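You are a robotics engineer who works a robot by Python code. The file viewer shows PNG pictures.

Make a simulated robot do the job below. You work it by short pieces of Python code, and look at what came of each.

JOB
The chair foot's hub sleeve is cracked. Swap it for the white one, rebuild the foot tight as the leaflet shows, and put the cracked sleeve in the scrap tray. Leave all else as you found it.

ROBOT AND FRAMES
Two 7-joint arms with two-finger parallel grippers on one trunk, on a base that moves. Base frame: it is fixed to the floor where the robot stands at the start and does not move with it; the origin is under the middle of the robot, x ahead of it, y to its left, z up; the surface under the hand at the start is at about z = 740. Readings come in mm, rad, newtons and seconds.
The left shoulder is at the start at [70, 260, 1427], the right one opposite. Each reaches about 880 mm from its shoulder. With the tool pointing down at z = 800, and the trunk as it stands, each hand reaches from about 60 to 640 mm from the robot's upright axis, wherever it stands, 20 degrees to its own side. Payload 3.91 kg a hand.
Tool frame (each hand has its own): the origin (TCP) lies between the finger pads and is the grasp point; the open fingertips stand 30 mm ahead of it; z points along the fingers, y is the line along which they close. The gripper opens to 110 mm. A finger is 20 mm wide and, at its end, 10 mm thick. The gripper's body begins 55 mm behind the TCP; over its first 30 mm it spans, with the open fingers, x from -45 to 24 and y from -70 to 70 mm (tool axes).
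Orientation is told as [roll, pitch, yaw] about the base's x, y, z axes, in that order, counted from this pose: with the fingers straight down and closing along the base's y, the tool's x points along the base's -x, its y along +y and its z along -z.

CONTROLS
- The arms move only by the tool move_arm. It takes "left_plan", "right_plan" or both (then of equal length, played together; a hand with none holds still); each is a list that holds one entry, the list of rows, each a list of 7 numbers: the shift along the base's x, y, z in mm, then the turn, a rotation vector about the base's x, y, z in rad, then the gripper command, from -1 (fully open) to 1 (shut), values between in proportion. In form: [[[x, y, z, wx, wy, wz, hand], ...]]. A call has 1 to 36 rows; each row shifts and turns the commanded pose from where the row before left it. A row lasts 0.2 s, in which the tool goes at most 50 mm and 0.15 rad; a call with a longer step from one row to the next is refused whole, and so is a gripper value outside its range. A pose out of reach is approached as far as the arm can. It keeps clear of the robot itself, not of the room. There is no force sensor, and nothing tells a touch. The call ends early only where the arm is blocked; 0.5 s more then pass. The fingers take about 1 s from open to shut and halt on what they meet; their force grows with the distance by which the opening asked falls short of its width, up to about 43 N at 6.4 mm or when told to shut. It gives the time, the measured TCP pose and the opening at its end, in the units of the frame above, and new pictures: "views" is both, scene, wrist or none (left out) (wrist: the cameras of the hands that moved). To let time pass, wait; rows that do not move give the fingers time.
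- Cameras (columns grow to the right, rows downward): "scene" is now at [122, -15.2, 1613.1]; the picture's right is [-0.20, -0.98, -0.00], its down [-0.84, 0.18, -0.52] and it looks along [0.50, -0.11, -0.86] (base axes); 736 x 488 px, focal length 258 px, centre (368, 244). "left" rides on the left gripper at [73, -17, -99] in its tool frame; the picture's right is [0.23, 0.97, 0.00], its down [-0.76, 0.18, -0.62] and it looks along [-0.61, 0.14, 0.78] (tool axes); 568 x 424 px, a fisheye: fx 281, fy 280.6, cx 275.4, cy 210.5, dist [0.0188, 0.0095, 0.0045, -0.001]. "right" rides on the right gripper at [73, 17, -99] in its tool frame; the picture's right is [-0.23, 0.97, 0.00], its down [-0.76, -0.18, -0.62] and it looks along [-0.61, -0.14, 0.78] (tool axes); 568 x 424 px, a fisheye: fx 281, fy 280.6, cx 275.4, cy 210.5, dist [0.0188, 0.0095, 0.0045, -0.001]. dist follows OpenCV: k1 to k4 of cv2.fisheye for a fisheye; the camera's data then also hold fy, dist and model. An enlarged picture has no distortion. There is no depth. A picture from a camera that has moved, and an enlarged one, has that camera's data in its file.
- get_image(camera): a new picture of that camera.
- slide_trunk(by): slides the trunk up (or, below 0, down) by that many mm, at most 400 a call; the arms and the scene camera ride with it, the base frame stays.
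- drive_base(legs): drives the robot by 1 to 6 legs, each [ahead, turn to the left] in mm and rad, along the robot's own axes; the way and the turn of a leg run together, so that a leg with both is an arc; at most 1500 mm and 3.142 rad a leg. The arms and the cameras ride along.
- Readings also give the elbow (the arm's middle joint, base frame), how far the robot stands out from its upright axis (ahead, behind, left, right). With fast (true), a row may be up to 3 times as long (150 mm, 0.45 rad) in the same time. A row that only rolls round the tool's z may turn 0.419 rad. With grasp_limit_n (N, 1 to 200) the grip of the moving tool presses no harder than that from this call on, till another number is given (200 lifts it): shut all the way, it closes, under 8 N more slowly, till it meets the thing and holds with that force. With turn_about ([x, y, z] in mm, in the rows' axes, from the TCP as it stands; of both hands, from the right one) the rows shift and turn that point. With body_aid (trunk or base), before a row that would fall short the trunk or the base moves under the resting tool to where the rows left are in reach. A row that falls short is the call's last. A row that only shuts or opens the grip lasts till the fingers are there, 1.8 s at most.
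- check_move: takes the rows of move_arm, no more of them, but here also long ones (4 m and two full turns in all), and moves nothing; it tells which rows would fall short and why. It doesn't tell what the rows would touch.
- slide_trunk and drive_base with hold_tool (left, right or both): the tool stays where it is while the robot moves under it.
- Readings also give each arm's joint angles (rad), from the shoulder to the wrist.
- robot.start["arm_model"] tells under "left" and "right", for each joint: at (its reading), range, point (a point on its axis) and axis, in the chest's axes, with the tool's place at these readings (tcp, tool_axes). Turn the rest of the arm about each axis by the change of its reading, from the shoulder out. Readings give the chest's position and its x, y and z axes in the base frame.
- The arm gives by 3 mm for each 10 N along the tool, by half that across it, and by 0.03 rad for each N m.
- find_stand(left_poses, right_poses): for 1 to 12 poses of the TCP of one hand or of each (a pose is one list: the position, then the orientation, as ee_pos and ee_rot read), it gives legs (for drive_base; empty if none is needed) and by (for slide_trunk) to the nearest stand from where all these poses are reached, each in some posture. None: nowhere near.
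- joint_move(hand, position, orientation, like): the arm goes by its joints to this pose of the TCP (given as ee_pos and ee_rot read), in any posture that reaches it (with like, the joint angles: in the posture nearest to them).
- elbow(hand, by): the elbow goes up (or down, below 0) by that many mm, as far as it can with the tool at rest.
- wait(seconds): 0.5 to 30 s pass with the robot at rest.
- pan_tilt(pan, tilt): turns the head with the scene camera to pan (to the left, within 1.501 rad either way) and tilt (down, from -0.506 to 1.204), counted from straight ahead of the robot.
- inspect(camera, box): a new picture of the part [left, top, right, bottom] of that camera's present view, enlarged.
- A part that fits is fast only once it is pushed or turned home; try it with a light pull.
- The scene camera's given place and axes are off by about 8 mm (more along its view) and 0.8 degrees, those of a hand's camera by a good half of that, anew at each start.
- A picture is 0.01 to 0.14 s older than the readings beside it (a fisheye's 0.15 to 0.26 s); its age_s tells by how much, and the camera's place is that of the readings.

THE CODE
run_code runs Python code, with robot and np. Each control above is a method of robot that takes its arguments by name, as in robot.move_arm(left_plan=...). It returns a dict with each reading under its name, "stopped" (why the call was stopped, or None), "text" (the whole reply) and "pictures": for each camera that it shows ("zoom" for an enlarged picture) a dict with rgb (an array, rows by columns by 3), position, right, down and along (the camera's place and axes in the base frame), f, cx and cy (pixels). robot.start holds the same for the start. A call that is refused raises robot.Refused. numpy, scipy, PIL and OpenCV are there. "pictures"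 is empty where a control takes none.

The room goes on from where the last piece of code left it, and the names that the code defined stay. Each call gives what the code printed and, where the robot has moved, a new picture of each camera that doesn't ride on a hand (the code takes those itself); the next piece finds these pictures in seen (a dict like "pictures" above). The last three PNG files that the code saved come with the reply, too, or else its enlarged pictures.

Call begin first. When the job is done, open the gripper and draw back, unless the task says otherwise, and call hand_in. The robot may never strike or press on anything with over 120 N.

Request:
begin()

```text
The code runs in /workdir/runs/start0.
time: 0.0
left_ee_pos: [585.7, 114.6, 1002.2]
left_ee_rot: [0.002, -0.001, 0.0]
left_opening: 110.0
left_joint angles: [0.555, -0.152, -0.22, 1.312, -0.03, -1.887, 0.295]
left_elbow: [292.3, 194.8, 1127.0]
right_ee_pos: [555.0, -321.1, 1009.0]
right_ee_rot: [0.002, -0.001, 0.001]
right_opening: 110.2
right_joint angles: [1.389, 0.632, -1.805, 1.398, -1.208, -0.086, 2.339]
right_elbow: [387.7, -460.0, 1361.6]
trunk travel left (down, up): [-937.0, 3.0]
robot x, y, heading: [1.6, -2.1, -0.001]
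stands out: [633.0, 284.0, 325.0, 537.0]
chest position: [0.4, -1.0, 1425.7]
chest axes: [[1.0, 0.0, -0.0002], [0.0, 1.0, 0.0001], [0.0002, -0.0001, 1.0]]
head pan, tilt: [-0.206, 1.028]
at 0 s; pictures: scene
```

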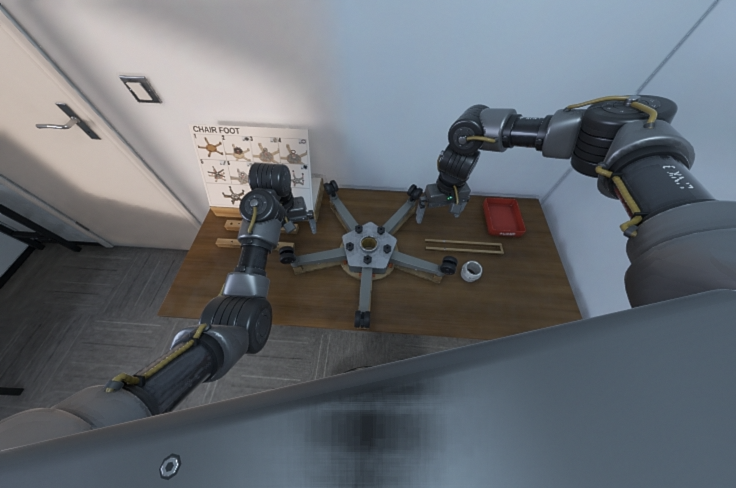

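```python
print(robot.start.keys())
print(robot.start['arm_model'])
r=robot.inspect(camera='scene',box=[180,115,330,225])
r=robot.inspect(camera='scene',box=[270,170,470,335])
r=robot.inspect(camera='scene',box=[410,180,550,300])
print(r['text'])
```

```text
dict_keys(['stopped', 'text', 'time', 'left_ee_pos', 'left_ee_rot', 'left_opening', 'left_joint angles', 'left_elbow', 'right_ee_pos', 'right_ee_rot', 'right_opening', 'right_joint angles', 'right_elbow', 'trunk travel left (down, up)', 'robot x, y, heading', 'stands out', 'chest position', 'chest axes', 'head pan, tilt', 'pictures', 'arm_model'])
{'left': {'at': [0.55571, -0.15115, -0.22078, 1.31266, -0.0288, -1.88653, 0.29409], 'range': [[-1.15192, 2.96706], [-0.40143, 2.56563], [-2.56563, 2.56563], [0.03491, 2.51327], [-1.46608, 1.46608], [-2.00713, 2.00713], [-3.00197, 3.00197]], 'point': [[69.7, 188.0, 0.1], [69.7, 260.3, 0.1], [128.9, 243.2, -95.3], [292.3, 196.6, -300.8], [514.5, 136.3, -258.2], [585.0, 115.0, -234.1], [585.0, 114.9, -289.1]], 'axis': [[0.0, -1.0, 0.0001], [0.8494, 0.0001, 0.5278], [-0.5217, 0.1507, 0.8397], [-0.2635, -0.9646, 0.0094], [-0.2974, 0.0905, 0.9505], [-0.2899, -0.957, 0.0004], [-0.0002, 0.0005, 1.0]], 'slides': [False, False, False, False, False, False, False], 'tcp': [585.1, 114.9, -424.1], 'tool_axes': [[-1.0, 0.0001, -0.0002], [0.0001, 1.0, -0.0005], [0.0002, -0.0005, -1.0]]}, 'right': {'at': [1.38946, 0.63198, -1.80554, 1.39731, -1.20829, -0.08552, 2.33804], 'range': [[-1.15192, 2.96706], [-0.40143, 2.56563], [-2.56563, 2.56563], [0.03491, 2.51327], [-1.46608, 1.46608], [-2.00713, 2.00713], [-3.00197, 3.00197]], 'point': [[69.7, -187.6, 0.1], [69.7, -260.0, 0.1], [159.8, -327.0, -16.4], [386.3, -459.2, -65.2], [559.1, -325.7, -149.6], [554.5, -320.9, -226.9], [554.6, -320.8, -281.9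]], 'axis': [[0.0, -1.0, 0.0001], [-0.1802, -0.0001, -0.9836], [0.7937, -0.5908, -0.1453], [0.3104, 0.1878, 0.9319], [0.6915, -0.7173, -0.0857], [0.72, 0.6939, 0.001], [0.0005, 0.0009, -1.0]], 'slides': [False, False, False, False, False, False, False], 'tcp': [554.6, -320.7, -416.9], 'tool_axes': [[-1.0, 0.0004, -0.0005], [0.0004, 1.0, 0.0009], [0.0005, 0.0009, -1.0]]}}
4.07 times; it has an f, cx and cy of its own
at 0 s; pictures: 002_zoom.png, 003_zoom.png, 004_zoom.png
```

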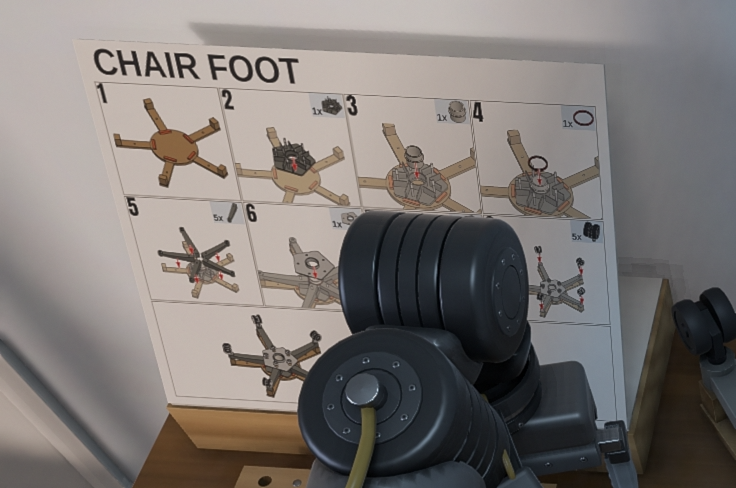

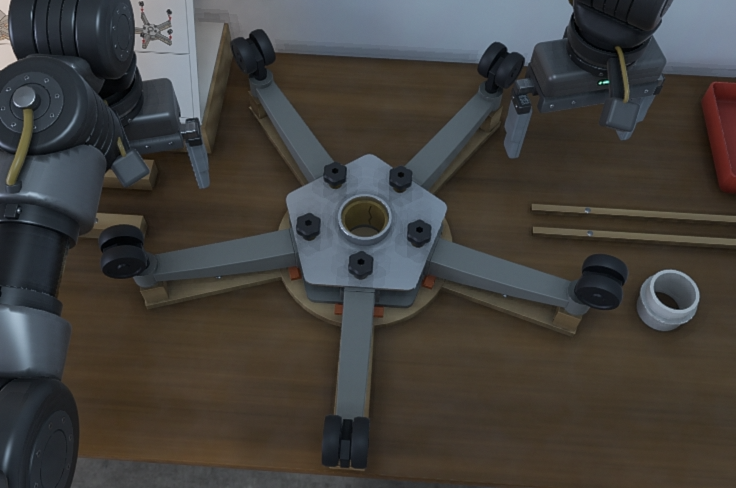

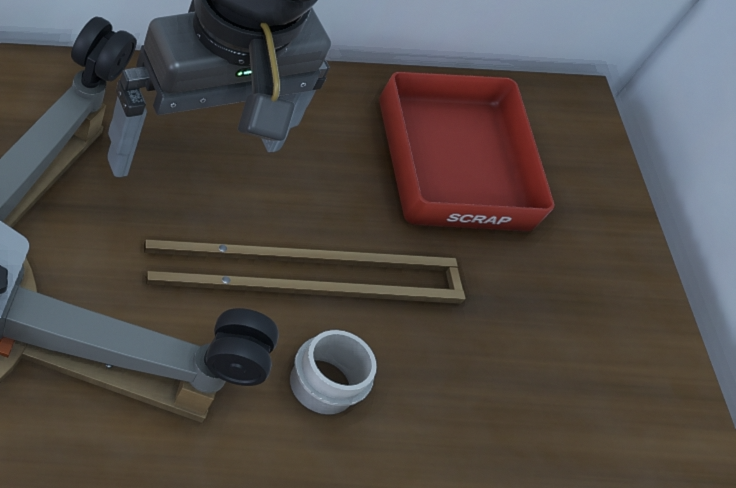

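```python
from PIL import Image
import cv2, os
from scipy.spatial.transform import Rotation as Rot
def save(p,name,scale=1):
    im=Image.fromarray(p['rgb'] if isinstance(p,dict) else p)
    if scale!=1: im=im.resize((int(im.width*scale),int(im.height*scale)),Image.LANCZOS)
    im.save(name)
rl=robot.get_image(camera='left'); rr=robot.get_image(camera='right')
print(rl['text']); print({k:v for k,v in rl['pictures']['left'].items() if k!='rgb'})
save(rl['pictures']['left'],'l.png',1.5); save(rr['pictures']['right'],'r.png',1.5)
print({k:v for k,v in robot.start['pictures']['scene'].items() if k!='rgb'})
```

```text
taken
{'position': array([ 512. ,   98.3, 1102.2]), 'right': array([-0.2268,  0.974 ,  0.0015]), 'down': array([0.7622, 0.1766, 0.6228]), 'along': array([ 0.6063,  0.1423, -0.7823]), 'f': 281.0, 'cx': 275.4, 'cy': 210.5, 'fy': 280.6, 'dist': array([ 0.0188,  0.0095,  0.0045, -0.001 ]), 'model': 'fisheye', 'age_s': 0.2}
{'position': array([ 122. ,  -15.2, 1613.1]), 'right': array([-2.048e-01, -9.788e-01, -1.000e-04]), 'down': array([-0.8386,  0.1756, -0.5157]), 'along': array([ 0.5048, -0.1056, -0.8568]), 'f': 258.4, 'cx': 368.0, 'cy': 244.0, 'age_s': 0.042}
at 0 s; pictures: l.png, r.png
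```

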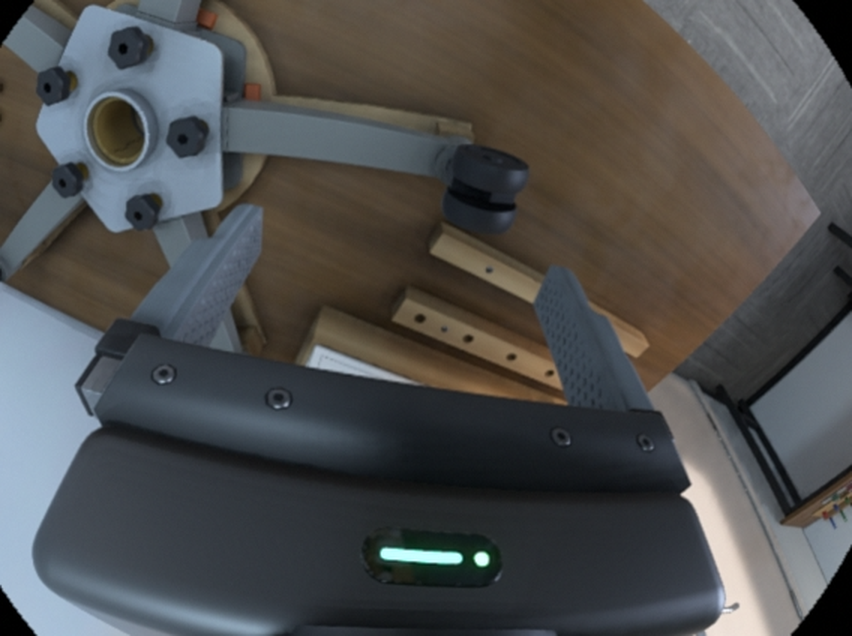

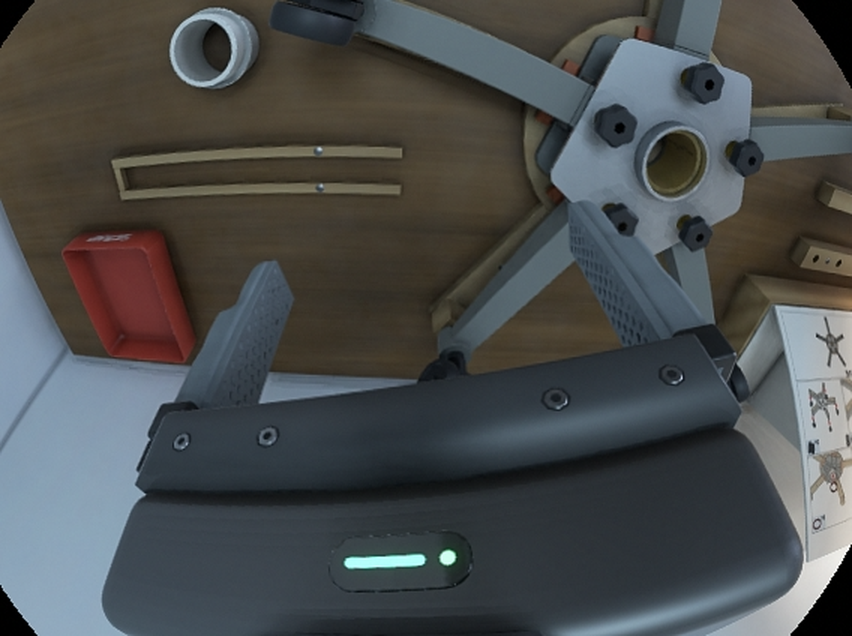

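```python
R0=np.diag([-1.,1,-1])
S=dict(robot.start)
GRIP={'left':-1.0,'right':-1.0}
def upd(r):
    for k,v in r.items():
        if k not in('pictures',): S[k]=v
    if r.get('stopped'): print('STOPPED:',r['stopped'])
    return r
def Rof(rpy): return Rot.from_euler('xyz',rpy).as_matrix()@R0
def rpyof(R): return Rot.from_matrix(R@R0.T).as_euler('xyz')
def pos(h): return np.array(S[h+'_ee_pos'],float)
def ori(h): return Rof(S[h+'_ee_rot'])
def g_of(w): return float(np.clip(1-2*w/110.,-1,1))
def st(h=None):
    for k in ([h] if h else ['left','right']):
        print(k,np.round(pos(k),1),np.round(S[k+'_ee_rot'],3),'open',S[k+'_opening'],'q',np.round(S[k+'_joint angles'],2),'t',S['time'])
def rows_to(h,p=None,R=None,g=None,step=40,astep=0.12,p0=None,Rs=None):
    p0=pos(h) if p0 is None else p0
    Rs=ori(h) if Rs is None else Rs
    d=np.zeros(3) if p is None else np.array(p,float)-p0
    if R is None: w=np.zeros(3)
    else:
        R=np.array(R,float)
        if R.shape==(3,): R=Rof(R)
        w=Rot.from_matrix(R@Rs.T).as_rotvec()
    n=int(max(1,np.ceil(np.linalg.norm(d)/step),np.ceil(np.linalg.norm(w)/astep)))
    g=GRIP[h] if g is None else g
    return [list(map(float,np.r_[d/n,w/n,g])) for i in range(n)]
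def play(h,rows,**kw):
    r=None
    for i in range(0,len(rows),36):
        r=upd(robot.move_arm(**{h+'_plan':[rows[i:i+36]]},**kw))
        GRIP[h]=rows[i:i+36][-1][6]
        if r.get('stopped'): break
    return r
def goto(h,p=None,R=None,g=None,step=40,astep=0.12,**kw):
    return play(h,rows_to(h,p,R,g,step,astep),**kw)
def rel(h,d,w=(0,0,0),step=40,astep=0.12,g=None,**kw):
    d=np.array(d,float);w=np.array(w,float)
    n=int(max(1,np.ceil(np.linalg.norm(d)/step),np.ceil(np.linalg.norm(w)/astep)))
    g=GRIP[h] if g is None else g
    return play(h,[list(map(float,np.r_[d/n,w/n,g]))]*n,**kw)
def grip(h,w=None,g=None,**kw):
    g=g_of(w) if g is None else g
    return play(h,[[0,0,0,0,0,0,g]],**kw)
def pic(cam):
    return robot.get_image(camera=cam)['pictures'][cam]
def zoom(cam,box):
    return robot.inspect(camera=cam,box=[int(round(b)) for b in box])['pictures']['zoom']
def ray(p,u,v):
    fy=p.get('fy',p['f'])
    x=(u-p['cx'])/p['f']; y=(v-p['cy'])/fy
    if p.get('model')=='fisheye':
        td=np.hypot(x,y); k=p['dist']; t=td
        for i in range(20):
            t=td/(1+k[0]*t**2+k[1]*t**4+k[2]*t**6+k[3]*t**8)
        if td<1e-9: c=np.array([0,0,1.])
        else: c=np.array([np.sin(t)*x/td,np.sin(t)*y/td,np.cos(t)])
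    else:
        c=np.array([x,y,1.]);c/=np.linalg.norm(c)
    d=c[0]*np.array(p['right'])+c[1]*np.array(p['down'])+c[2]*np.array(p['along'])
    return np.array(p['position'],float),d/np.linalg.norm(d)
def proj(p,X):
    X=np.atleast_2d(np.array(X,float))-np.array(p['position'])
    x=X@p['right'];y=X@p['down'];z=X@p['along']
    fy=p.get('fy',p['f'])
    if p.get('model')=='fisheye':
        r=np.hypot(x,y)+1e-12;t=np.arctan2(r,z);k=p['dist']
        td=t*(1+k[0]*t**2+k[1]*t**4+k[2]*t**6+k[3]*t**8)
        o=np.c_[p['cx']+p['f']*td*x/r,p['cy']+fy*td*y/r]
    else: o=np.c_[p['cx']+p['f']*x/z,p['cy']+fy*y/z]
    return o
def onz(p,u,v,z):
    o,d=ray(p,u,v); return o+d*(z-o[2])/d[2]
def tri(obs):
    A=np.zeros((3,3));b=np.zeros(3);L=[]
    for p,u,v in obs:
        o,d=ray(p,u,v);M=np.eye(3)-np.outer(d,d);A+=M;b+=M@o;L.append((M,o))
    X=np.linalg.solve(A,b)
    return X,[round(float(np.linalg.norm(M@(X-o))),2) for M,o in L]
np.set_printoptions(suppress=True,precision=2,linewidth=160)
r=goto('left',[430,420,1050],[0,0,0]); st()
print(r['text'])
z=zoom('scene',[185,118,325,222])
```

```text
left [ 561.7  158.3 1008.9] [ 0. -0.  0.] open 110.0 q [ 0.49 -0.19  0.05  1.46 -0.48 -1.99  0.49] t 2.3
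right [ 555.3 -321.3 1008.7] [ 0. -0.  0.] open 110.2 q [ 1.39  0.63 -1.81  1.4  -1.21 -0.09  2.34] t 2.3
time: 2.3
left_ee_pos: [561.7, 158.3, 1008.9]
left_ee_rot: [0.002, -0.001, 0.0]
left_opening: 110.0
left_joint angles: [0.487, -0.187, 0.049, 1.459, -0.478, -1.988, 0.487]
left_elbow: [272.4, 192.1, 1111.9]
left hand out of reach, approached as far as the arm can: row 2 (row 2: the arm would meet the robot's body; short by 27.0 mm and 0.0 rad)
right_ee_pos: [555.3, -321.3, 1008.7]
right_ee_rot: [0.002, -0.001, 0.001]
right_opening: 110.2
right_joint angles: [1.389, 0.632, -1.806, 1.395, -1.208, -0.086, 2.337]
right_elbow: [385.9, -460.2, 1360.0]
left joints allow a turn about the tool's z of: [0.0, -3.142]
trunk travel left (down, up): [-937.0, 3.0]
robot x, y, heading: [1.6, -2.1, -0.001]
stands out: [617.0, 284.0, 326.0, 537.0]
chest position: [0.4, -1.0, 1426.1]
chest axes: [[1.0, 0.0, -0.0002], [0.0, 1.0, 0.0002], [0.0002, -0.0002, 1.0]]
head pan, tilt: [-0.206, 1.028]
at 2 s; pictures: scene, 008_zoom.png
```

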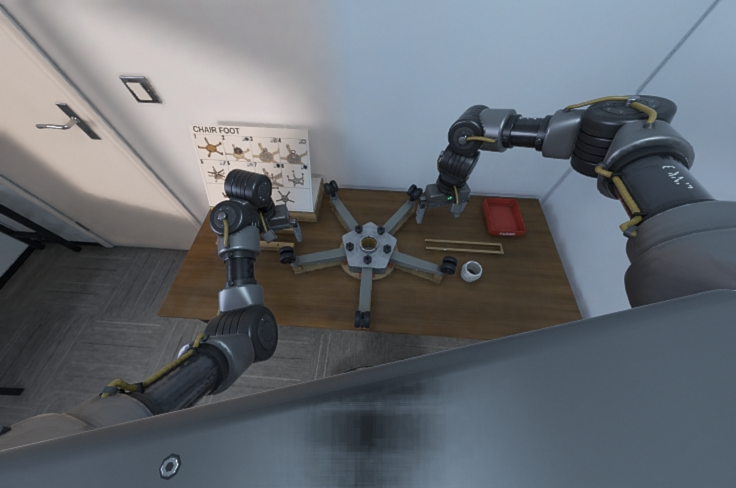

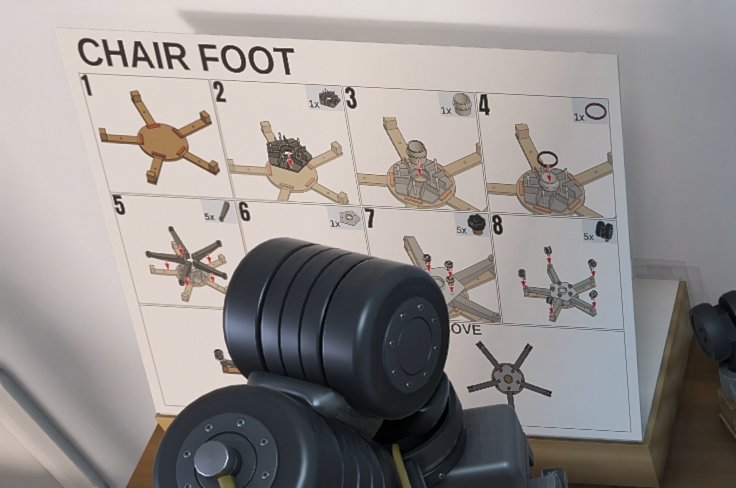

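```python
r=upd(robot.elbow(hand='left',by=200)); print(r['text'])
print(robot.check_move(left_plan=[rows_to('left',[430,420,1050],[0,0,0])])['text'])
```

```text
time: 2.9
left_ee_pos: [561.5, 158.5, 1009.2]
left_ee_rot: [0.002, -0.001, 0.0]
left_opening: 110.0
left_joint angles: [0.487, -0.187, 0.051, 1.461, -0.478, -1.99, 0.485]
left_elbow: [270.0, 191.4, 1112.2]
left hand out of reach, approached as far as the arm can: row 1
right_ee_pos: [555.2, -321.3, 1008.7]
right_ee_rot: [0.002, -0.001, 0.001]
right_opening: 110.2
right_joint angles: [1.389, 0.632, -1.806, 1.395, -1.208, -0.086, 2.337]
right_elbow: [385.9, -460.2, 1360.0]
trunk travel left (down, up): [-937.0, 3.0]
robot x, y, heading: [1.6, -2.1, -0.001]
stands out: [617.0, 284.0, 326.0, 537.0]
chest position: [0.4, -1.0, 1426.1]
chest axes: [[1.0, 0.0, -0.0002], [0.0, 1.0, 0.0002], [0.0002, -0.0002, 1.0]]
head pan, tilt: [-0.206, 1.028]
left hand would fall short: row 1, 2, 3, 4, 5, 6, 7, 8 (row 1: the arm would meet the robot's body; short by 36.0 mm and 0.0 rad; another posture of the arm reaches the last pose; with body_aid the robot looks for a place from which the rows are in reach)
at 3 s; pictures: scene
```

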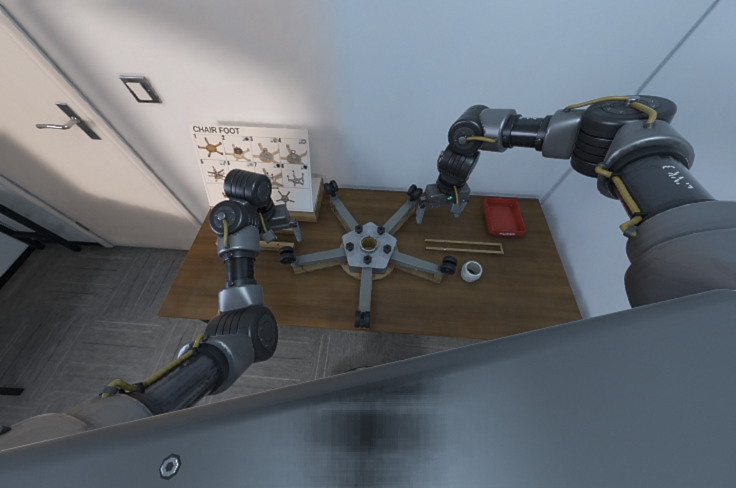

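```python
AM=robot.start['arm_model']
def fk(h,q,full=False):
    m=AM[h]; R=np.eye(3); t=np.zeros(3); pts=[]; axs=[]
    for i in range(7):
        a=np.array(m['axis'][i]);a=a/np.linalg.norm(a);p=np.array(m['point'][i])
        pts.append(R@p+t);axs.append(R@a)
        Ri=Rot.from_rotvec(a*(q[i]-m['at'][i])).as_matrix()
        t=R@(p-Ri@p)+t; R=R@Ri
    C=np.array(S['chest axes']).T; c=np.array(S['chest position'])
    P=C@(R@np.array(m['tcp'])+t)+c; RR=C@R@np.array(m['tool_axes']).T
    if full: return P,RR,np.array([C@x+c for x in pts]),np.array([C@x for x in axs])
    return P,RR
for h in ['left','right']:
    P,RR,pts,_=fk(h,S[h+'_joint angles'],True);print(P,rpyof(RR),pts)
sc=seen['scene']
for n,(u,v,z) in dict(tabFL=(159,316,740),tabFR=(583,330,740),tabBR=(540,198,740),hub=(369,243,830),white=(472,268,790),tray=(504,217,740),leafL=(212,217,740),leafR=(317,222,740),leafB=(322,185,740)).items():
    print(n,onz(sc,u,v,z))
```

```text
[ 561.76  158.46 1008.92] [-0.  0.  0.] [[  70.1   187.   1426.22]
 [  70.1   259.3  1426.24]
 [ 122.27  238.21 1327.59]
 [ 271.63  190.58 1111.89]
 [ 499.1   191.5  1167.36]
 [ 561.75  158.58 1198.92]
 [ 561.72  158.47 1143.92]]
[ 555.18 -322.37 1008.67] [-0. -0. -0.] [[  70.1  -188.6  1426.15]
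 [  70.1  -261.   1426.13]
 [ 160.19 -328.   1409.56]
 [ 386.65 -460.2  1360.57]
 [ 559.69 -327.13 1275.97]
 [ 555.07 -322.38 1198.67]
 [ 555.18 -322.34 1143.67]]
tabFL [503.44 626.56 740.  ]
tabFR [ 168.89 -746.91  740.  ]
tabBR [ 713.07 -915.33  740.  ]
hub [ 586.94 -116.09  830.  ]
white [ 435.52 -455.04  790.  ]
tray [ 649.15 -710.45  740.  ]
leafL [901.14 492.86 740.  ]
leafR [784.63  62.85 740.  ]
leafB [988.08  18.54 740.  ]
at 3 s; pictures: none, as the robot has not moved
```

```python
from scipy.optimize import least_squares
def ik(h,P,R,q0,wq=0.02):
    rg=np.array(AM[h]['range']); q0=np.clip(q0,rg[:,0]+1e-3,rg[:,1]-1e-3)
    R=np.array(R,float)
    if R.shape==(3,): R=Rof(R)
    def f(q):
        p,r=fk(h,q)
        return np.r_[(p-P)/100,Rot.from_matrix(r@R.T).as_rotvec()*3,wq*(q-q0)]
    s=least_squares(f,q0,bounds=(rg[:,0],rg[:,1]))
    return s.x,np.linalg.norm(s.fun[:6])
q,e=ik('left',np.array([450,450,1060]),[0,0,0],np.array([1.0,0.8,-1.2,1.4,-1.0,-0.6,1.5]));print(q,e,fk('left',q,True)[2])
try:
    r=upd(robot.joint_move(hand='left',position=[450,450,1060],orientation=[0,0,0],like=list(map(float,q))));st()
except robot.Refused as ex: print(ex)
z=zoom('scene',[185,118,325,222])
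```

```text
[ 1.18  1.09 -1.37  1.76 -1.47 -0.2   2.22] 0.00032778300392560474 [[  70.1   187.   1426.22]
 [  70.1   259.3  1426.24]
 [ 118.7   360.   1406.35]
 [ 259.5   580.73 1355.83]
 [ 459.21  462.21 1325.93]
 [ 450.    449.92 1249.98]
 [ 449.93  449.95 1194.98]]
left [ 450.6  450.8 1060.9] [ 0. -0. -0.] open 110.0 q [ 1.25  1.1  -1.46  1.78 -1.42 -0.18  2.22] t 6.2
right [ 555.4 -321.1 1008.7] [ 0. -0.  0.] open 110.2 q [ 1.39  0.63 -1.8   1.4  -1.21 -0.08  2.34] t 6.2
at 6 s; pictures: scene, 014_zoom.png
```

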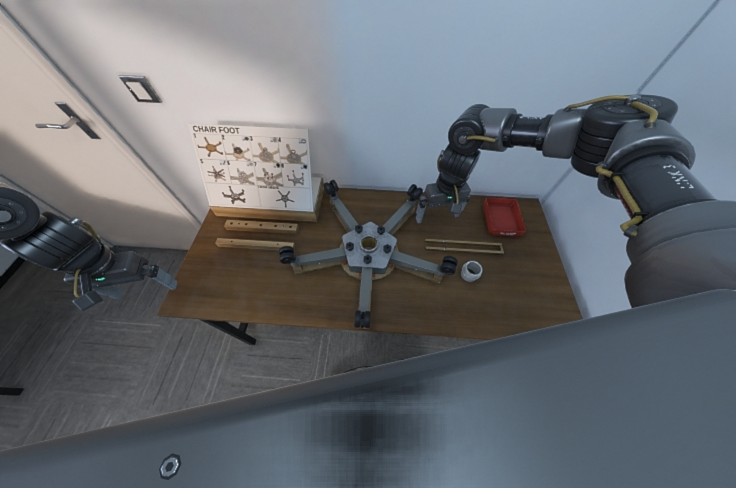

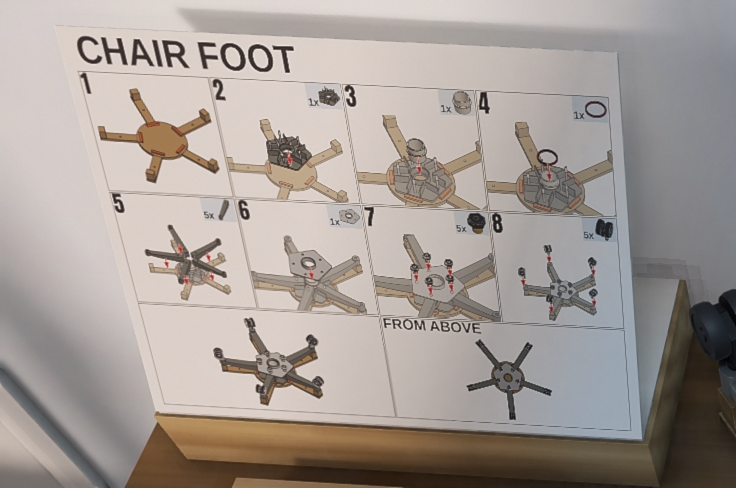

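```python
z=zoom('scene',[220,130,312,166])
z=zoom('scene',[198,152,258,192])
z=zoom('scene',[250,152,310,192])
print(z['rgb'].shape)
```

```text
(488, 736, 3)
at 6 s; pictures: 016_zoom.png, 017_zoom.png, 018_zoom.png
```

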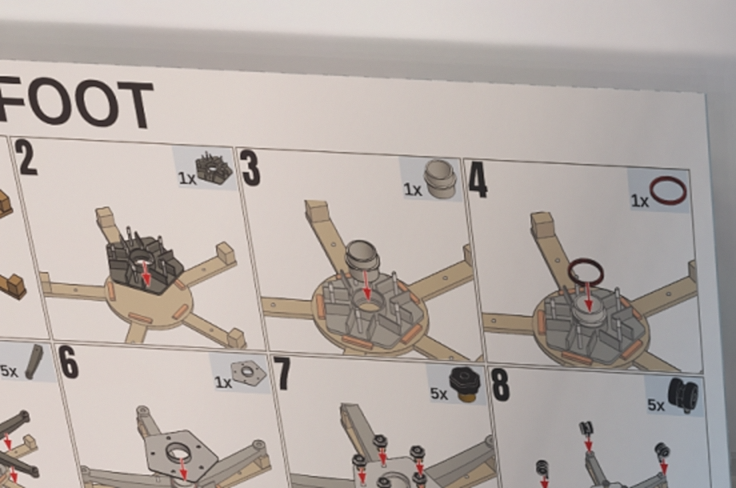

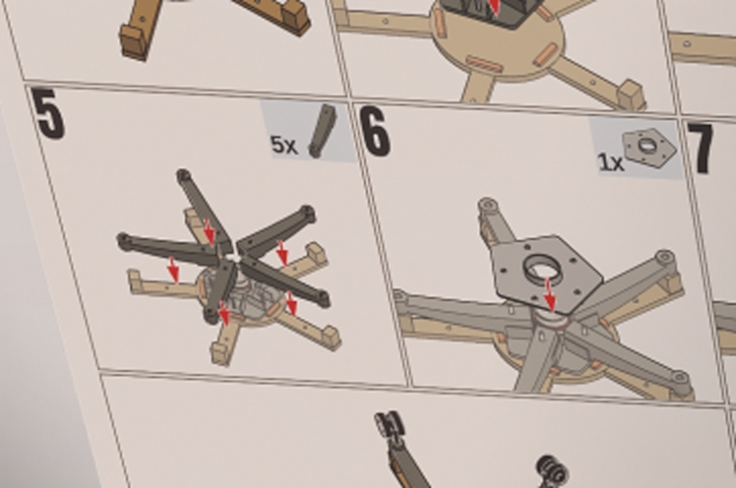

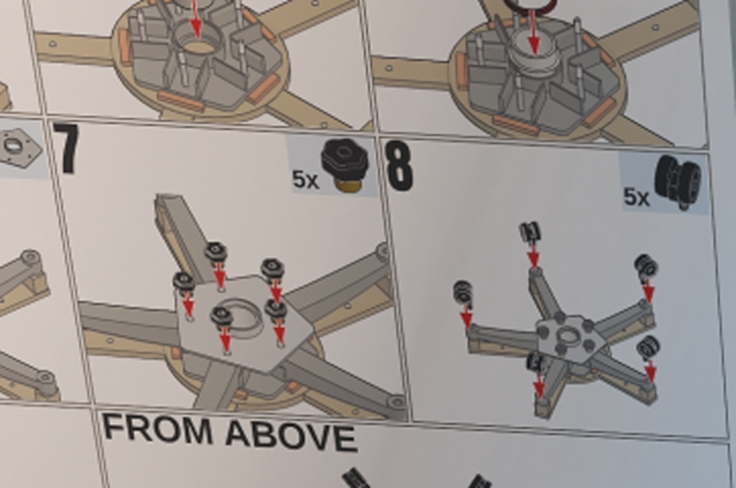

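```python
z=zoom('scene',[205,205,325,285])
z=zoom('scene',[325,212,415,282])
z=zoom('scene',[200,175,320,215])
```

```text
at 6 s; pictures: 019_zoom.png, 020_zoom.png, 021_zoom.png
```

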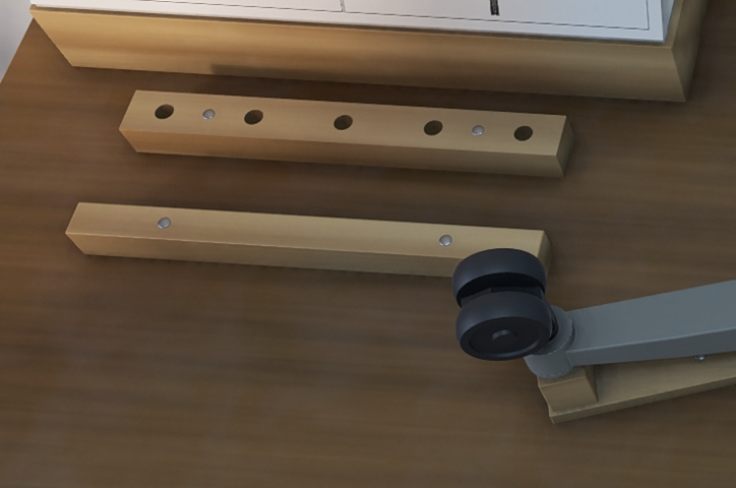

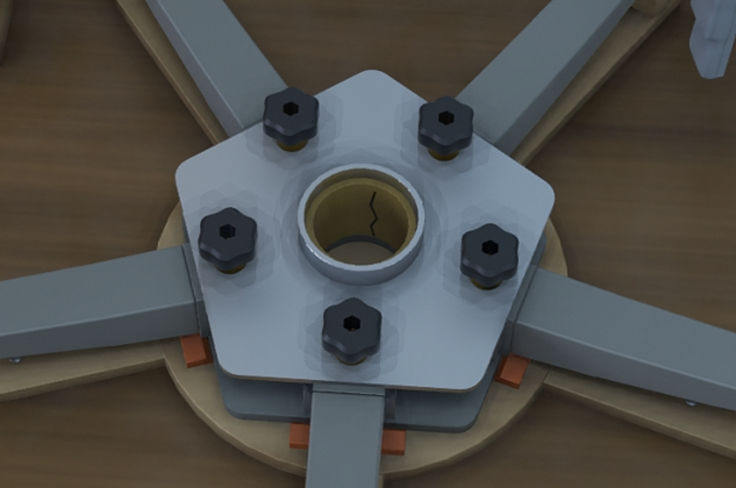

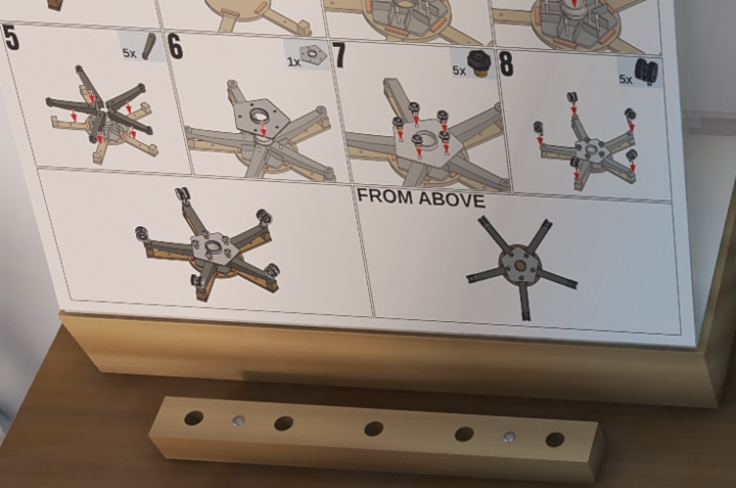

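```python
pl=rl['pictures']['left'];pr=rr['pictures']['right'];sc=robot.start['pictures']['scene']
z20=zoom('scene',[325,212,415,282])
# knobs
kz=[(352,323),(228,231),(290,108),(446,118),(490,248)]
kl=[(128,47),(186,137),(139,211),(64,180),(50,85)]
kr=[(705,84),(747,157),(696,234),(621,218),(619,127)]
for a,b,c in zip(kz,kl,kr):
    print(tri([(z20,*a),(pl,b[0]/1.5,b[1]/1.5),(pr,c[0]/1.5,c[1]/1.5)]))
print(tri([(sc,472,267),(pr,203/1.5,49/1.5)]))
r=goto('right',[600,-130,1000],[0,0,0]);st()
p=pic('right');save(p,'r.png',1.5)
```

```text
(array([540.01, -98.34, 817.18]), [5.89, 3.43, 3.29])
(array([604.16, -47.61, 817.36]), [4.59, 3.83, 1.53])
(array([671.42, -93.62, 818.92]), [3.94, 3.18, 0.92])
(array([ 647.25, -171.55,  819.9 ]), [4.71, 6.07, 2.95])
(array([ 567.46, -175.04,  819.73]), [6.93, 4.24, 3.69])
(array([ 444.15, -461.95,  776.52]), [1.51, 1.51])
left [ 449.4  449.5 1061. ] [ 0. -0. -0.] open 110.0 q [ 1.25  1.1  -1.46  1.78 -1.42 -0.18  2.22] t 8.6
right [ 601.6 -127.4 1000.6] [ 0. -0.  0.] open 110.2 q [ 1.36  0.13 -1.79  0.98 -1.25 -0.04  2.44] t 8.6
at 9 s; pictures: scene, r.png
```

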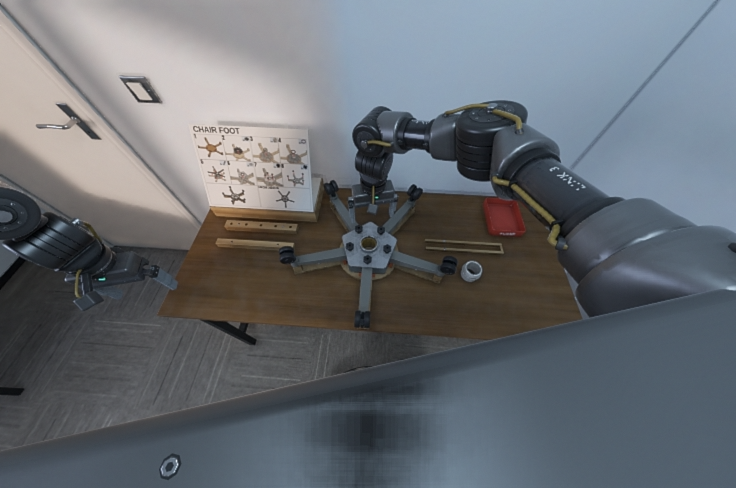

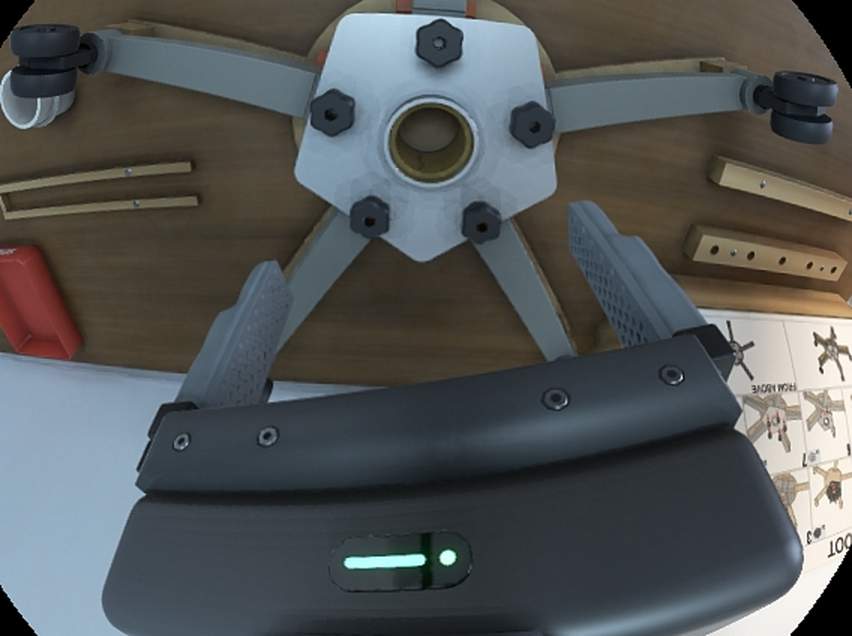

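```python
r=upd(robot.wait(seconds=0.5));st('right')
z=zoom('right',[185,0,395,180]);print({k:v for k,v in z.items() if k!='rgb'},z['rgb'].shape)
z=zoom('right',[245,0,340,70]);print({k:v for k,v in z.items() if k!='rgb'},z['rgb'].shape)
```

```text
right [ 600.6 -126.4 1001. ] [ 0. -0.  0.] open 110.2 q [ 1.36  0.13 -1.79  0.98 -1.25 -0.04  2.44] t 9.1
{'position': array([ 528.8, -109.5, 1098.7]), 'right': array([ 0.23,  0.97, -0.  ]), 'down': array([ 0.76, -0.18,  0.62]), 'along': array([ 0.61, -0.14, -0.78]), 'f': 588.6, 'cx': 239.8, 'cy': 604.9, 'age_s': 0.164} (568, 568, 3)
{'position': array([ 528.8, -109.5, 1098.7]), 'right': array([ 0.23,  0.97, -0.  ]), 'down': array([ 0.76, -0.18,  0.62]), 'along': array([ 0.61, -0.14, -0.78]), 'f': 1358.5, 'cx': 179.7, 'cy': 1287.0, 'age_s': 0.164} (568, 568, 3)
at 9 s; pictures: scene, 027_zoom.png, 028_zoom.png
```

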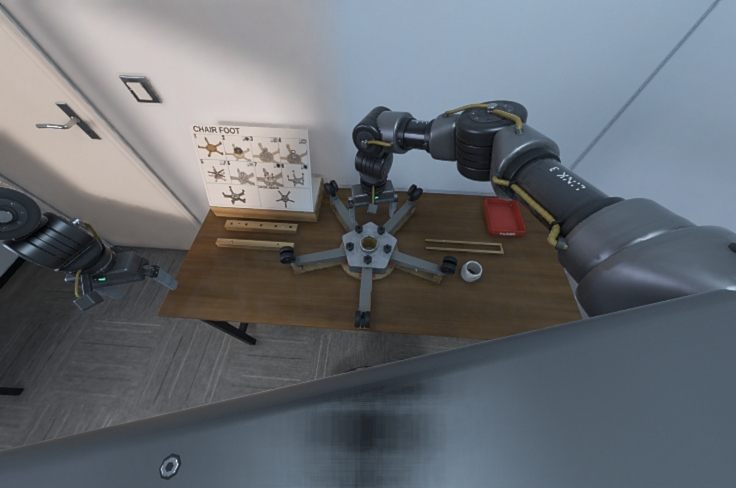

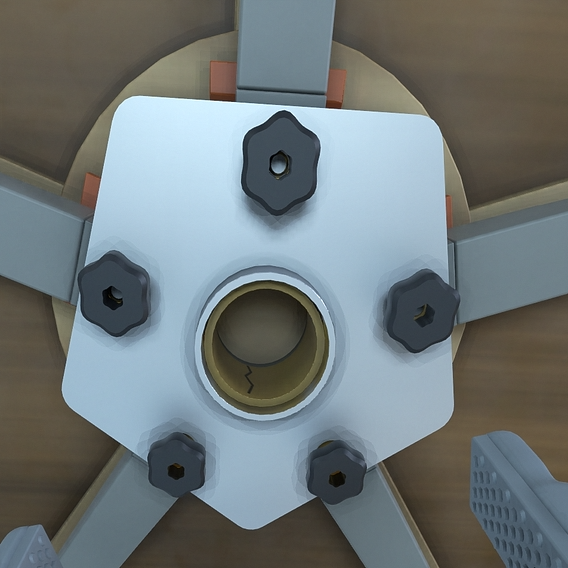

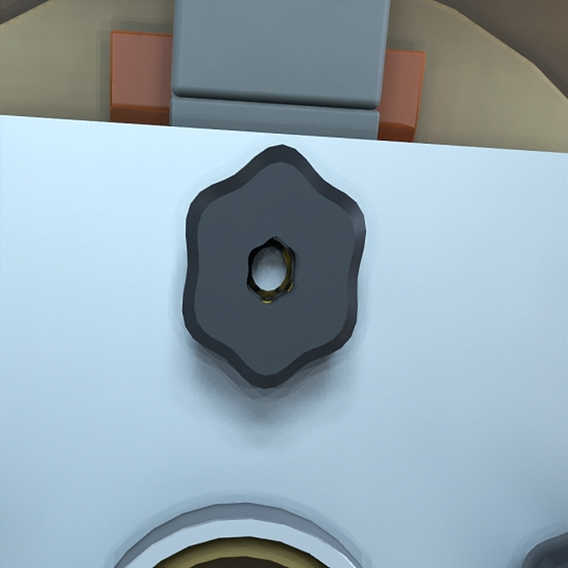

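```python
def settle(h,p,R=None,tol=0.5,n=3,**kw):
    p=np.array(p,float)
    if R is not None:
        R=np.array(R,float)
        if R.shape==(3,): R=Rof(R)
    for i in range(n):
        e=np.linalg.norm(p-pos(h)); a=0 if R is None else np.linalg.norm(Rot.from_matrix(R@ori(h).T).as_rotvec())
        if e<tol and a<0.004: break
        rows=rows_to(h,p,R); rows.append([0,0,0,0,0,0,rows[-1][6]])
        r=play(h,rows,**kw)
        if r.get('stopped') or 'out of reach' in r['text']:
            print([l for l in r['text'].split('\n') if 'reach' in l or 'block' in l]); return False
    return True
def zoomat(cam,X,half,ref=None):
    # zoom around world point X; half = half box in px
    ref=ref or pic(cam)
    u,v=proj(ref,X)[0]; H,W=ref['rgb'].shape[:2]
    b=[max(0,u-half),max(0,v-half),min(W,u+half),min(H,v+half)]
    return zoom(cam,b)
def zoompts(cam,Xs,m=6,ref=None):
    ref=ref or pic(cam)
    uv=proj(ref,Xs); H,W=ref['rgb'].shape[:2]
    b=[max(0,uv[:,0].min()-m),max(0,uv[:,1].min()-m),min(W,uv[:,0].max()+m),min(H,uv[:,1].max()+m)]
    return zoom(cam,b)
def circ(c,r,n=24):
    a=np.linspace(0,2*np.pi,n,endpoint=False); return np.array(c)+np.c_[r*np.cos(a),r*np.sin(a),0*a]
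def ortho(p,c,half,res=0.25,z=None):
    n=int(2*half/res); g=(np.arange(n)-(n-1)/2)*res
    X=c[0]-g[:,None]+0*g[None,:]; Y=c[1]-g[None,:]+0*g[:,None]
    P=np.c_[X.ravel(),Y.ravel(),np.full(n*n,c[2] if z is None else z)]
    uv=proj(p,P).astype(np.float32)
    return cv2.remap(p['rgb'],uv[:,0].reshape(n,n),uv[:,1].reshape(n,n),cv2.INTER_CUBIC)
K0=np.array([[540.0,-98.3,818],[604.2,-47.6,818],[671.4,-93.6,818],[647.3,-171.6,818],[567.5,-175,818]])
CAL={'right':[],'left':[]}
def calshot(h):
    upd(robot.wait(seconds=0.5))
    ref=pic(h); zs=[]
    for k in K0:
        uv=proj(ref,k)[0]
        if 20<uv[0]<548 and 15<uv[1]<250: zs.append(zoompts(h,circ(k,24),2,ref))
        else: zs.append(None)
    CAL[h].append(dict(ref=ref,zs=zs,p=pos(h),R=ori(h),q=S[h+'_joint angles']))
for P,yaw in [((600,-120,950),0),((570,-120,930),-0.4),((600,-130,940),0.9),((610,-130,950),1.8),((620,-120,930),2.7),((620,-110,950),3.6),((605,-100,930),4.5)]:
    r=goto('right',P,[0,0,yaw]); st('right')
    if 'out of reach' in r['text']: print(r['text']); break
    calshot('right')
def sheet(ims,cols):
    h=max(i.shape[0] for i in ims);w=max(i.shape[1] for i in ims)
    rows=(len(ims)+cols-1)//cols; o=np.zeros((rows*h,cols*w,3),np.uint8)
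    for i,m in enumerate(ims): o[(i//cols)*h:(i//cols)*h+m.shape[0],(i%cols)*w:(i%cols)*w+m.shape[1]]=m
    return o
ims=[]
for c in CAL['right']:
    for k,zp in zip(K0,c['zs']):
        ims.append(ortho(zp,k,25,0.3) if zp else np.zeros((166,166,3),np.uint8))
save(sheet(ims,5),'cal.png')
```

```text
right [ 600.5 -120.9  949.8] [0. 0. 0.] open 110.2 q [ 1.27  0.07 -1.83  0.82 -1.17 -0.04  2.36] t 10.0
right [ 566.4 -121.8  930.4] [-0.01  0.   -0.4 ] open 110.2 q [ 1.2   0.13 -1.73  0.96 -1.2  -0.18  2.8 ] t 12.4
right [ 602.6 -128.7  939.9] [-0.   0.   0.9] open 110.2 q [ 1.34  0.04 -2.09  0.85 -1.02  0.14  1.59] t 15.5
right [ 609.5 -131.   950.5] [0.  0.  1.8] open 110.2 q [ 1.38  0.02 -2.2   0.87 -0.96  0.24  0.75] t 18.1
right [ 618.8 -119.6  929.9] [ 0.  -0.   2.7] open 110.2 q [ 1.32 -0.06 -2.25  0.67 -0.94  0.32 -0.2 ] t 20.6
right [ 622.  -109.5  951. ] [ 0.01 -0.   -2.68] open 110.2 q [ 1.37 -0.07 -2.24  0.73 -0.96  0.32 -1.06] t 23.1
right [ 604.1 -102.3  929.2] [-0.01  0.   -1.78] open 110.2 q [ 1.33 -0.06 -2.22  0.76 -0.94  0.26 -1.94] t 25.7
at 26 s; pictures: scene, cal.png
```

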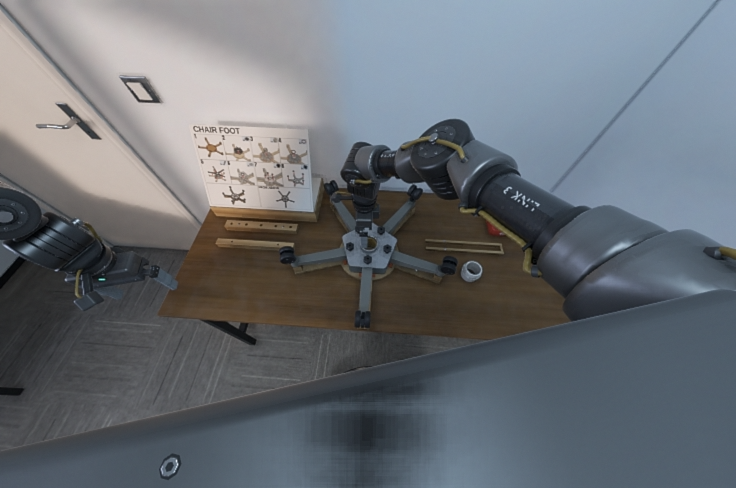

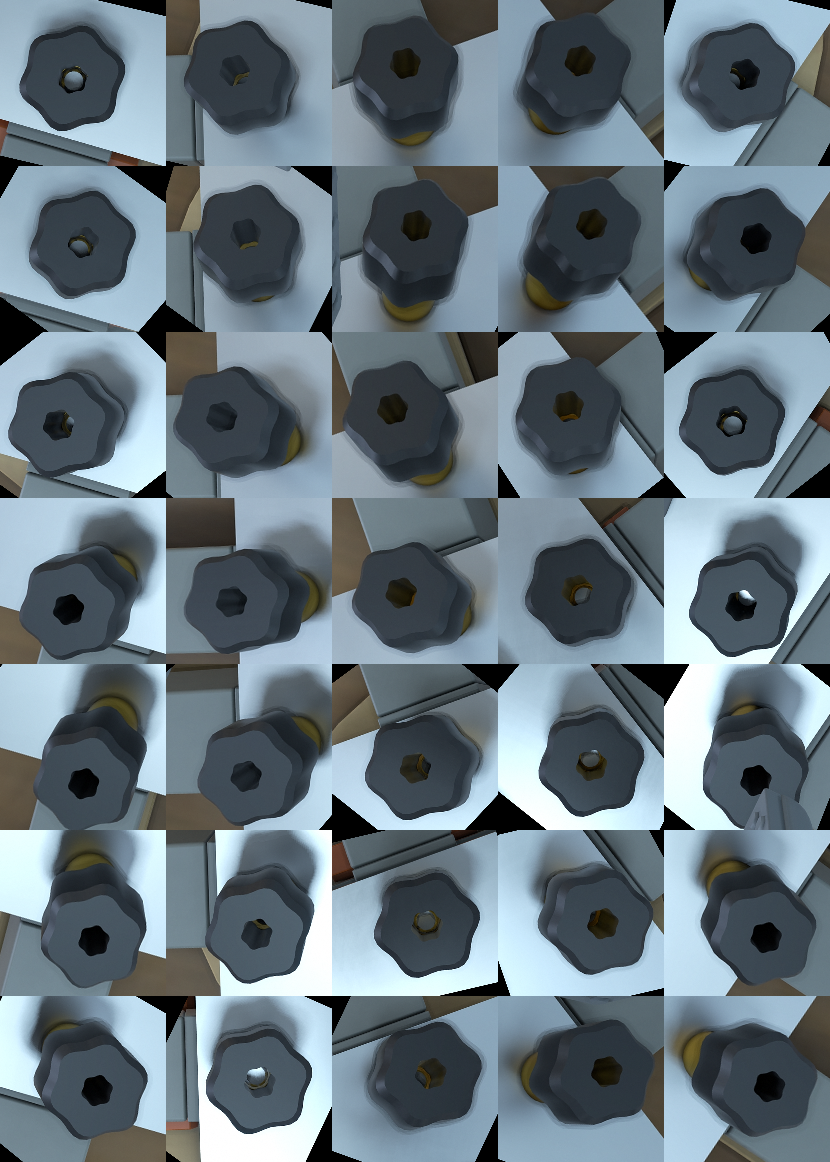

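```python
from scipy.ndimage import map_coordinates, gaussian_filter
from scipy.optimize import minimize
man=[[(73,78),(235,71),(405,64),(579,62),(745,75)],[(84,242),(245,234),(416,226),(591,223),(755,238)],[(59,424),(221,416),(392,409),(568,406),(732,422)],[(68,610),(231,603),(401,593),(578,591),(741,605)],[(84,783),(246,776),(415,767),(591,765),(756,780)],[(93,941),(257,933),(427,923),(602,922),(765,937)],[(97,1089),(258,1081),(430,1072),(606,1071),(770,1085)]]
def o2w(c,half,res,u,v):
    n=int(2*half/res); return np.array([c[0]-(v-(n-1)/2)*res,c[1]-(u-(n-1)/2)*res,c[2]])
def w2o(c,half,res,X):
    n=int(2*half/res); X=np.atleast_2d(X); return np.c_[(c[1]-X[:,1])/res+(n-1)/2,(c[0]-X[:,0])/res+(n-1)/2]
TH=np.linspace(0,2*np.pi,120,endpoint=False)
def edge_score(G,c,half,res,ctr,r):
    P=np.c_[ctr[0]+r*np.cos(TH),ctr[1]+r*np.sin(TH)]
    uv=w2o(c,half,res,P); return map_coordinates(G,[uv[:,1],uv[:,0]],order=1).mean()
def gradimg(im,s=1.5):
    g=np.log(im.astype(float)+15); G=0
    for ch in range(3):
        a=gaussian_filter(g[...,ch],s,order=(0,1));b=gaussian_filter(g[...,ch],s,order=(1,0));G=G+a*a+b*b
    return np.minimum(np.sqrt(G),0.06)
def fit_knob(zp,c0,half=20,res=0.125):
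    im=ortho(zp,c0,half,res); G=gradimg(im)
    def f(x):
        cx,cy,ph,s=x
        w=np.cos(6*(TH-ph))
        return -(edge_score(G,c0,half,res,(cx,cy),s*(4.25+0.3*w))+edge_score(G,c0,half,res,(cx,cy),s*(13.3+0.95*w)))
    best=None
    for ph in np.arange(0,np.pi/3,0.1):
        for s in (0.96,1,1.04):
            x=[c0[0],c0[1],ph,s];v=f(x)
            if best is None or v<best[0]: best=(v,x)
    x0=np.array(best[1])
    s=minimize(f,x0,method='Nelder-Mead',options=dict(initial_simplex=np.vstack([x0,x0+np.diag([.4,.4,.05,.02])]),xatol=1e-3,fatol=1e-7))
    return s.x,-s.fun,im
obs=[];ims=[]
for i,c in enumerate(CAL['right']):
    for j in range(5):
        u,v=man[i][j];c0=o2w(K0[j],25,0.3,u-166*j,v-166*i)
        x,sc_,im=fit_knob(c['zs'][j],c0)
        X=np.array([x[0],x[1],818]); obs.append((i,j,proj(c['zs'][j],X)[0],x))
        w=np.cos(6*(TH-x[2]))
        for rr_ in (4.25+.3*w,13.3+.95*w):
            for q in w2o(c0,20,.125,np.c_[x[0]+x[3]*rr_*np.cos(TH),x[1]+x[3]*rr_*np.sin(TH)])[::3]: cv2.circle(im,(int(round(q[0])),int(round(q[1]))),1,(255,0,0),-1)
        ims.append(cv2.resize(im,(200,200),interpolation=cv2.INTER_AREA))
save(sheet(ims,5),'cal.png')
def corr(p,x):
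    # x: camera-frame translation(3), rotvec(3)
    C=np.c_[p['right'],p['down'],p['along']]
    q=dict(p); q['position']=np.array(p['position'])+C@x[:3]; C2=C@Rot.from_rotvec(x[3:6]).as_matrix()
    q['right'],q['down'],q['along']=C2.T; return q
def resid(x):
    K=x[6:].reshape(5,3);o=[]
    for i,j,uv,_ in obs:
        p=corr(CAL['right'][i]['zs'][j],x[:6]);o_,d=ray(p,*uv);e=K[j]-o_;o.append(e-d*(e@d))
    return np.r_[np.concatenate(o),x[:3]/5*0.3,x[3:6]/0.008*0.3]
s=least_squares(resid,np.r_[np.zeros(6),K0.ravel()],x_scale=np.r_[1,1,1,.005,.005,.005,np.ones(15)])
print(s.x[:3],np.degrees(s.x[3:6]));print(s.x[6:].reshape(5,3));print(np.round(np.linalg.norm(s.fun[:-6].reshape(7,5,3),axis=2),2))
print(np.round(np.array([np.degrees(o[3][2])%60 for o in obs]).reshape(7,5),1));print(np.array([o[3][3] for o in obs]).reshape(7,5))
```

```text
[-6.83 -1.28 -5.17] [-0.11  1.18 -1.41]
[[ 535.17 -100.01  822.72]
 [ 599.66  -46.47  822.86]
 [ 670.37  -91.26  822.83]
 [ 649.75 -172.46  822.77]
 [ 566.13 -177.86  822.79]]
[[0.68 0.67 0.44 0.28 0.69]
 [0.42 0.33 0.39 0.18 0.25]
 [0.67 0.47 0.53 0.74 0.55]
 [0.88 0.79 0.77 0.86 0.94]
 [0.88 0.82 0.71 0.64 0.69]
 [0.59 0.57 0.75 0.7  0.67]
 [1.03 1.   0.81 0.57 0.83]]
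[[43.9 43.6 44.  44.  43.9]
 [43.9 43.7 43.8 43.7 43.9]
 [43.6 43.9 44.1 43.8 44. ]
 [43.9 43.5 44.  52.9 44.2]
 [44.3 44.6 44.1 44.  43.8]
 [43.9 44.  43.7 43.7 43.8]
 [43.9 43.9 35.8 43.7 44.2]]
[[1.   1.   1.   0.99 1.  ]
 [1.   1.   1.   1.   1.  ]
 [1.   1.   1.01 1.02 1.  ]
 [1.   1.01 1.   1.05 1.  ]
 [1.   1.01 1.   1.   1.  ]
 [1.   1.   1.   1.   1.01]
 [1.   1.01 1.05 1.   1.  ]]
at 26 s; pictures: cal.png
```

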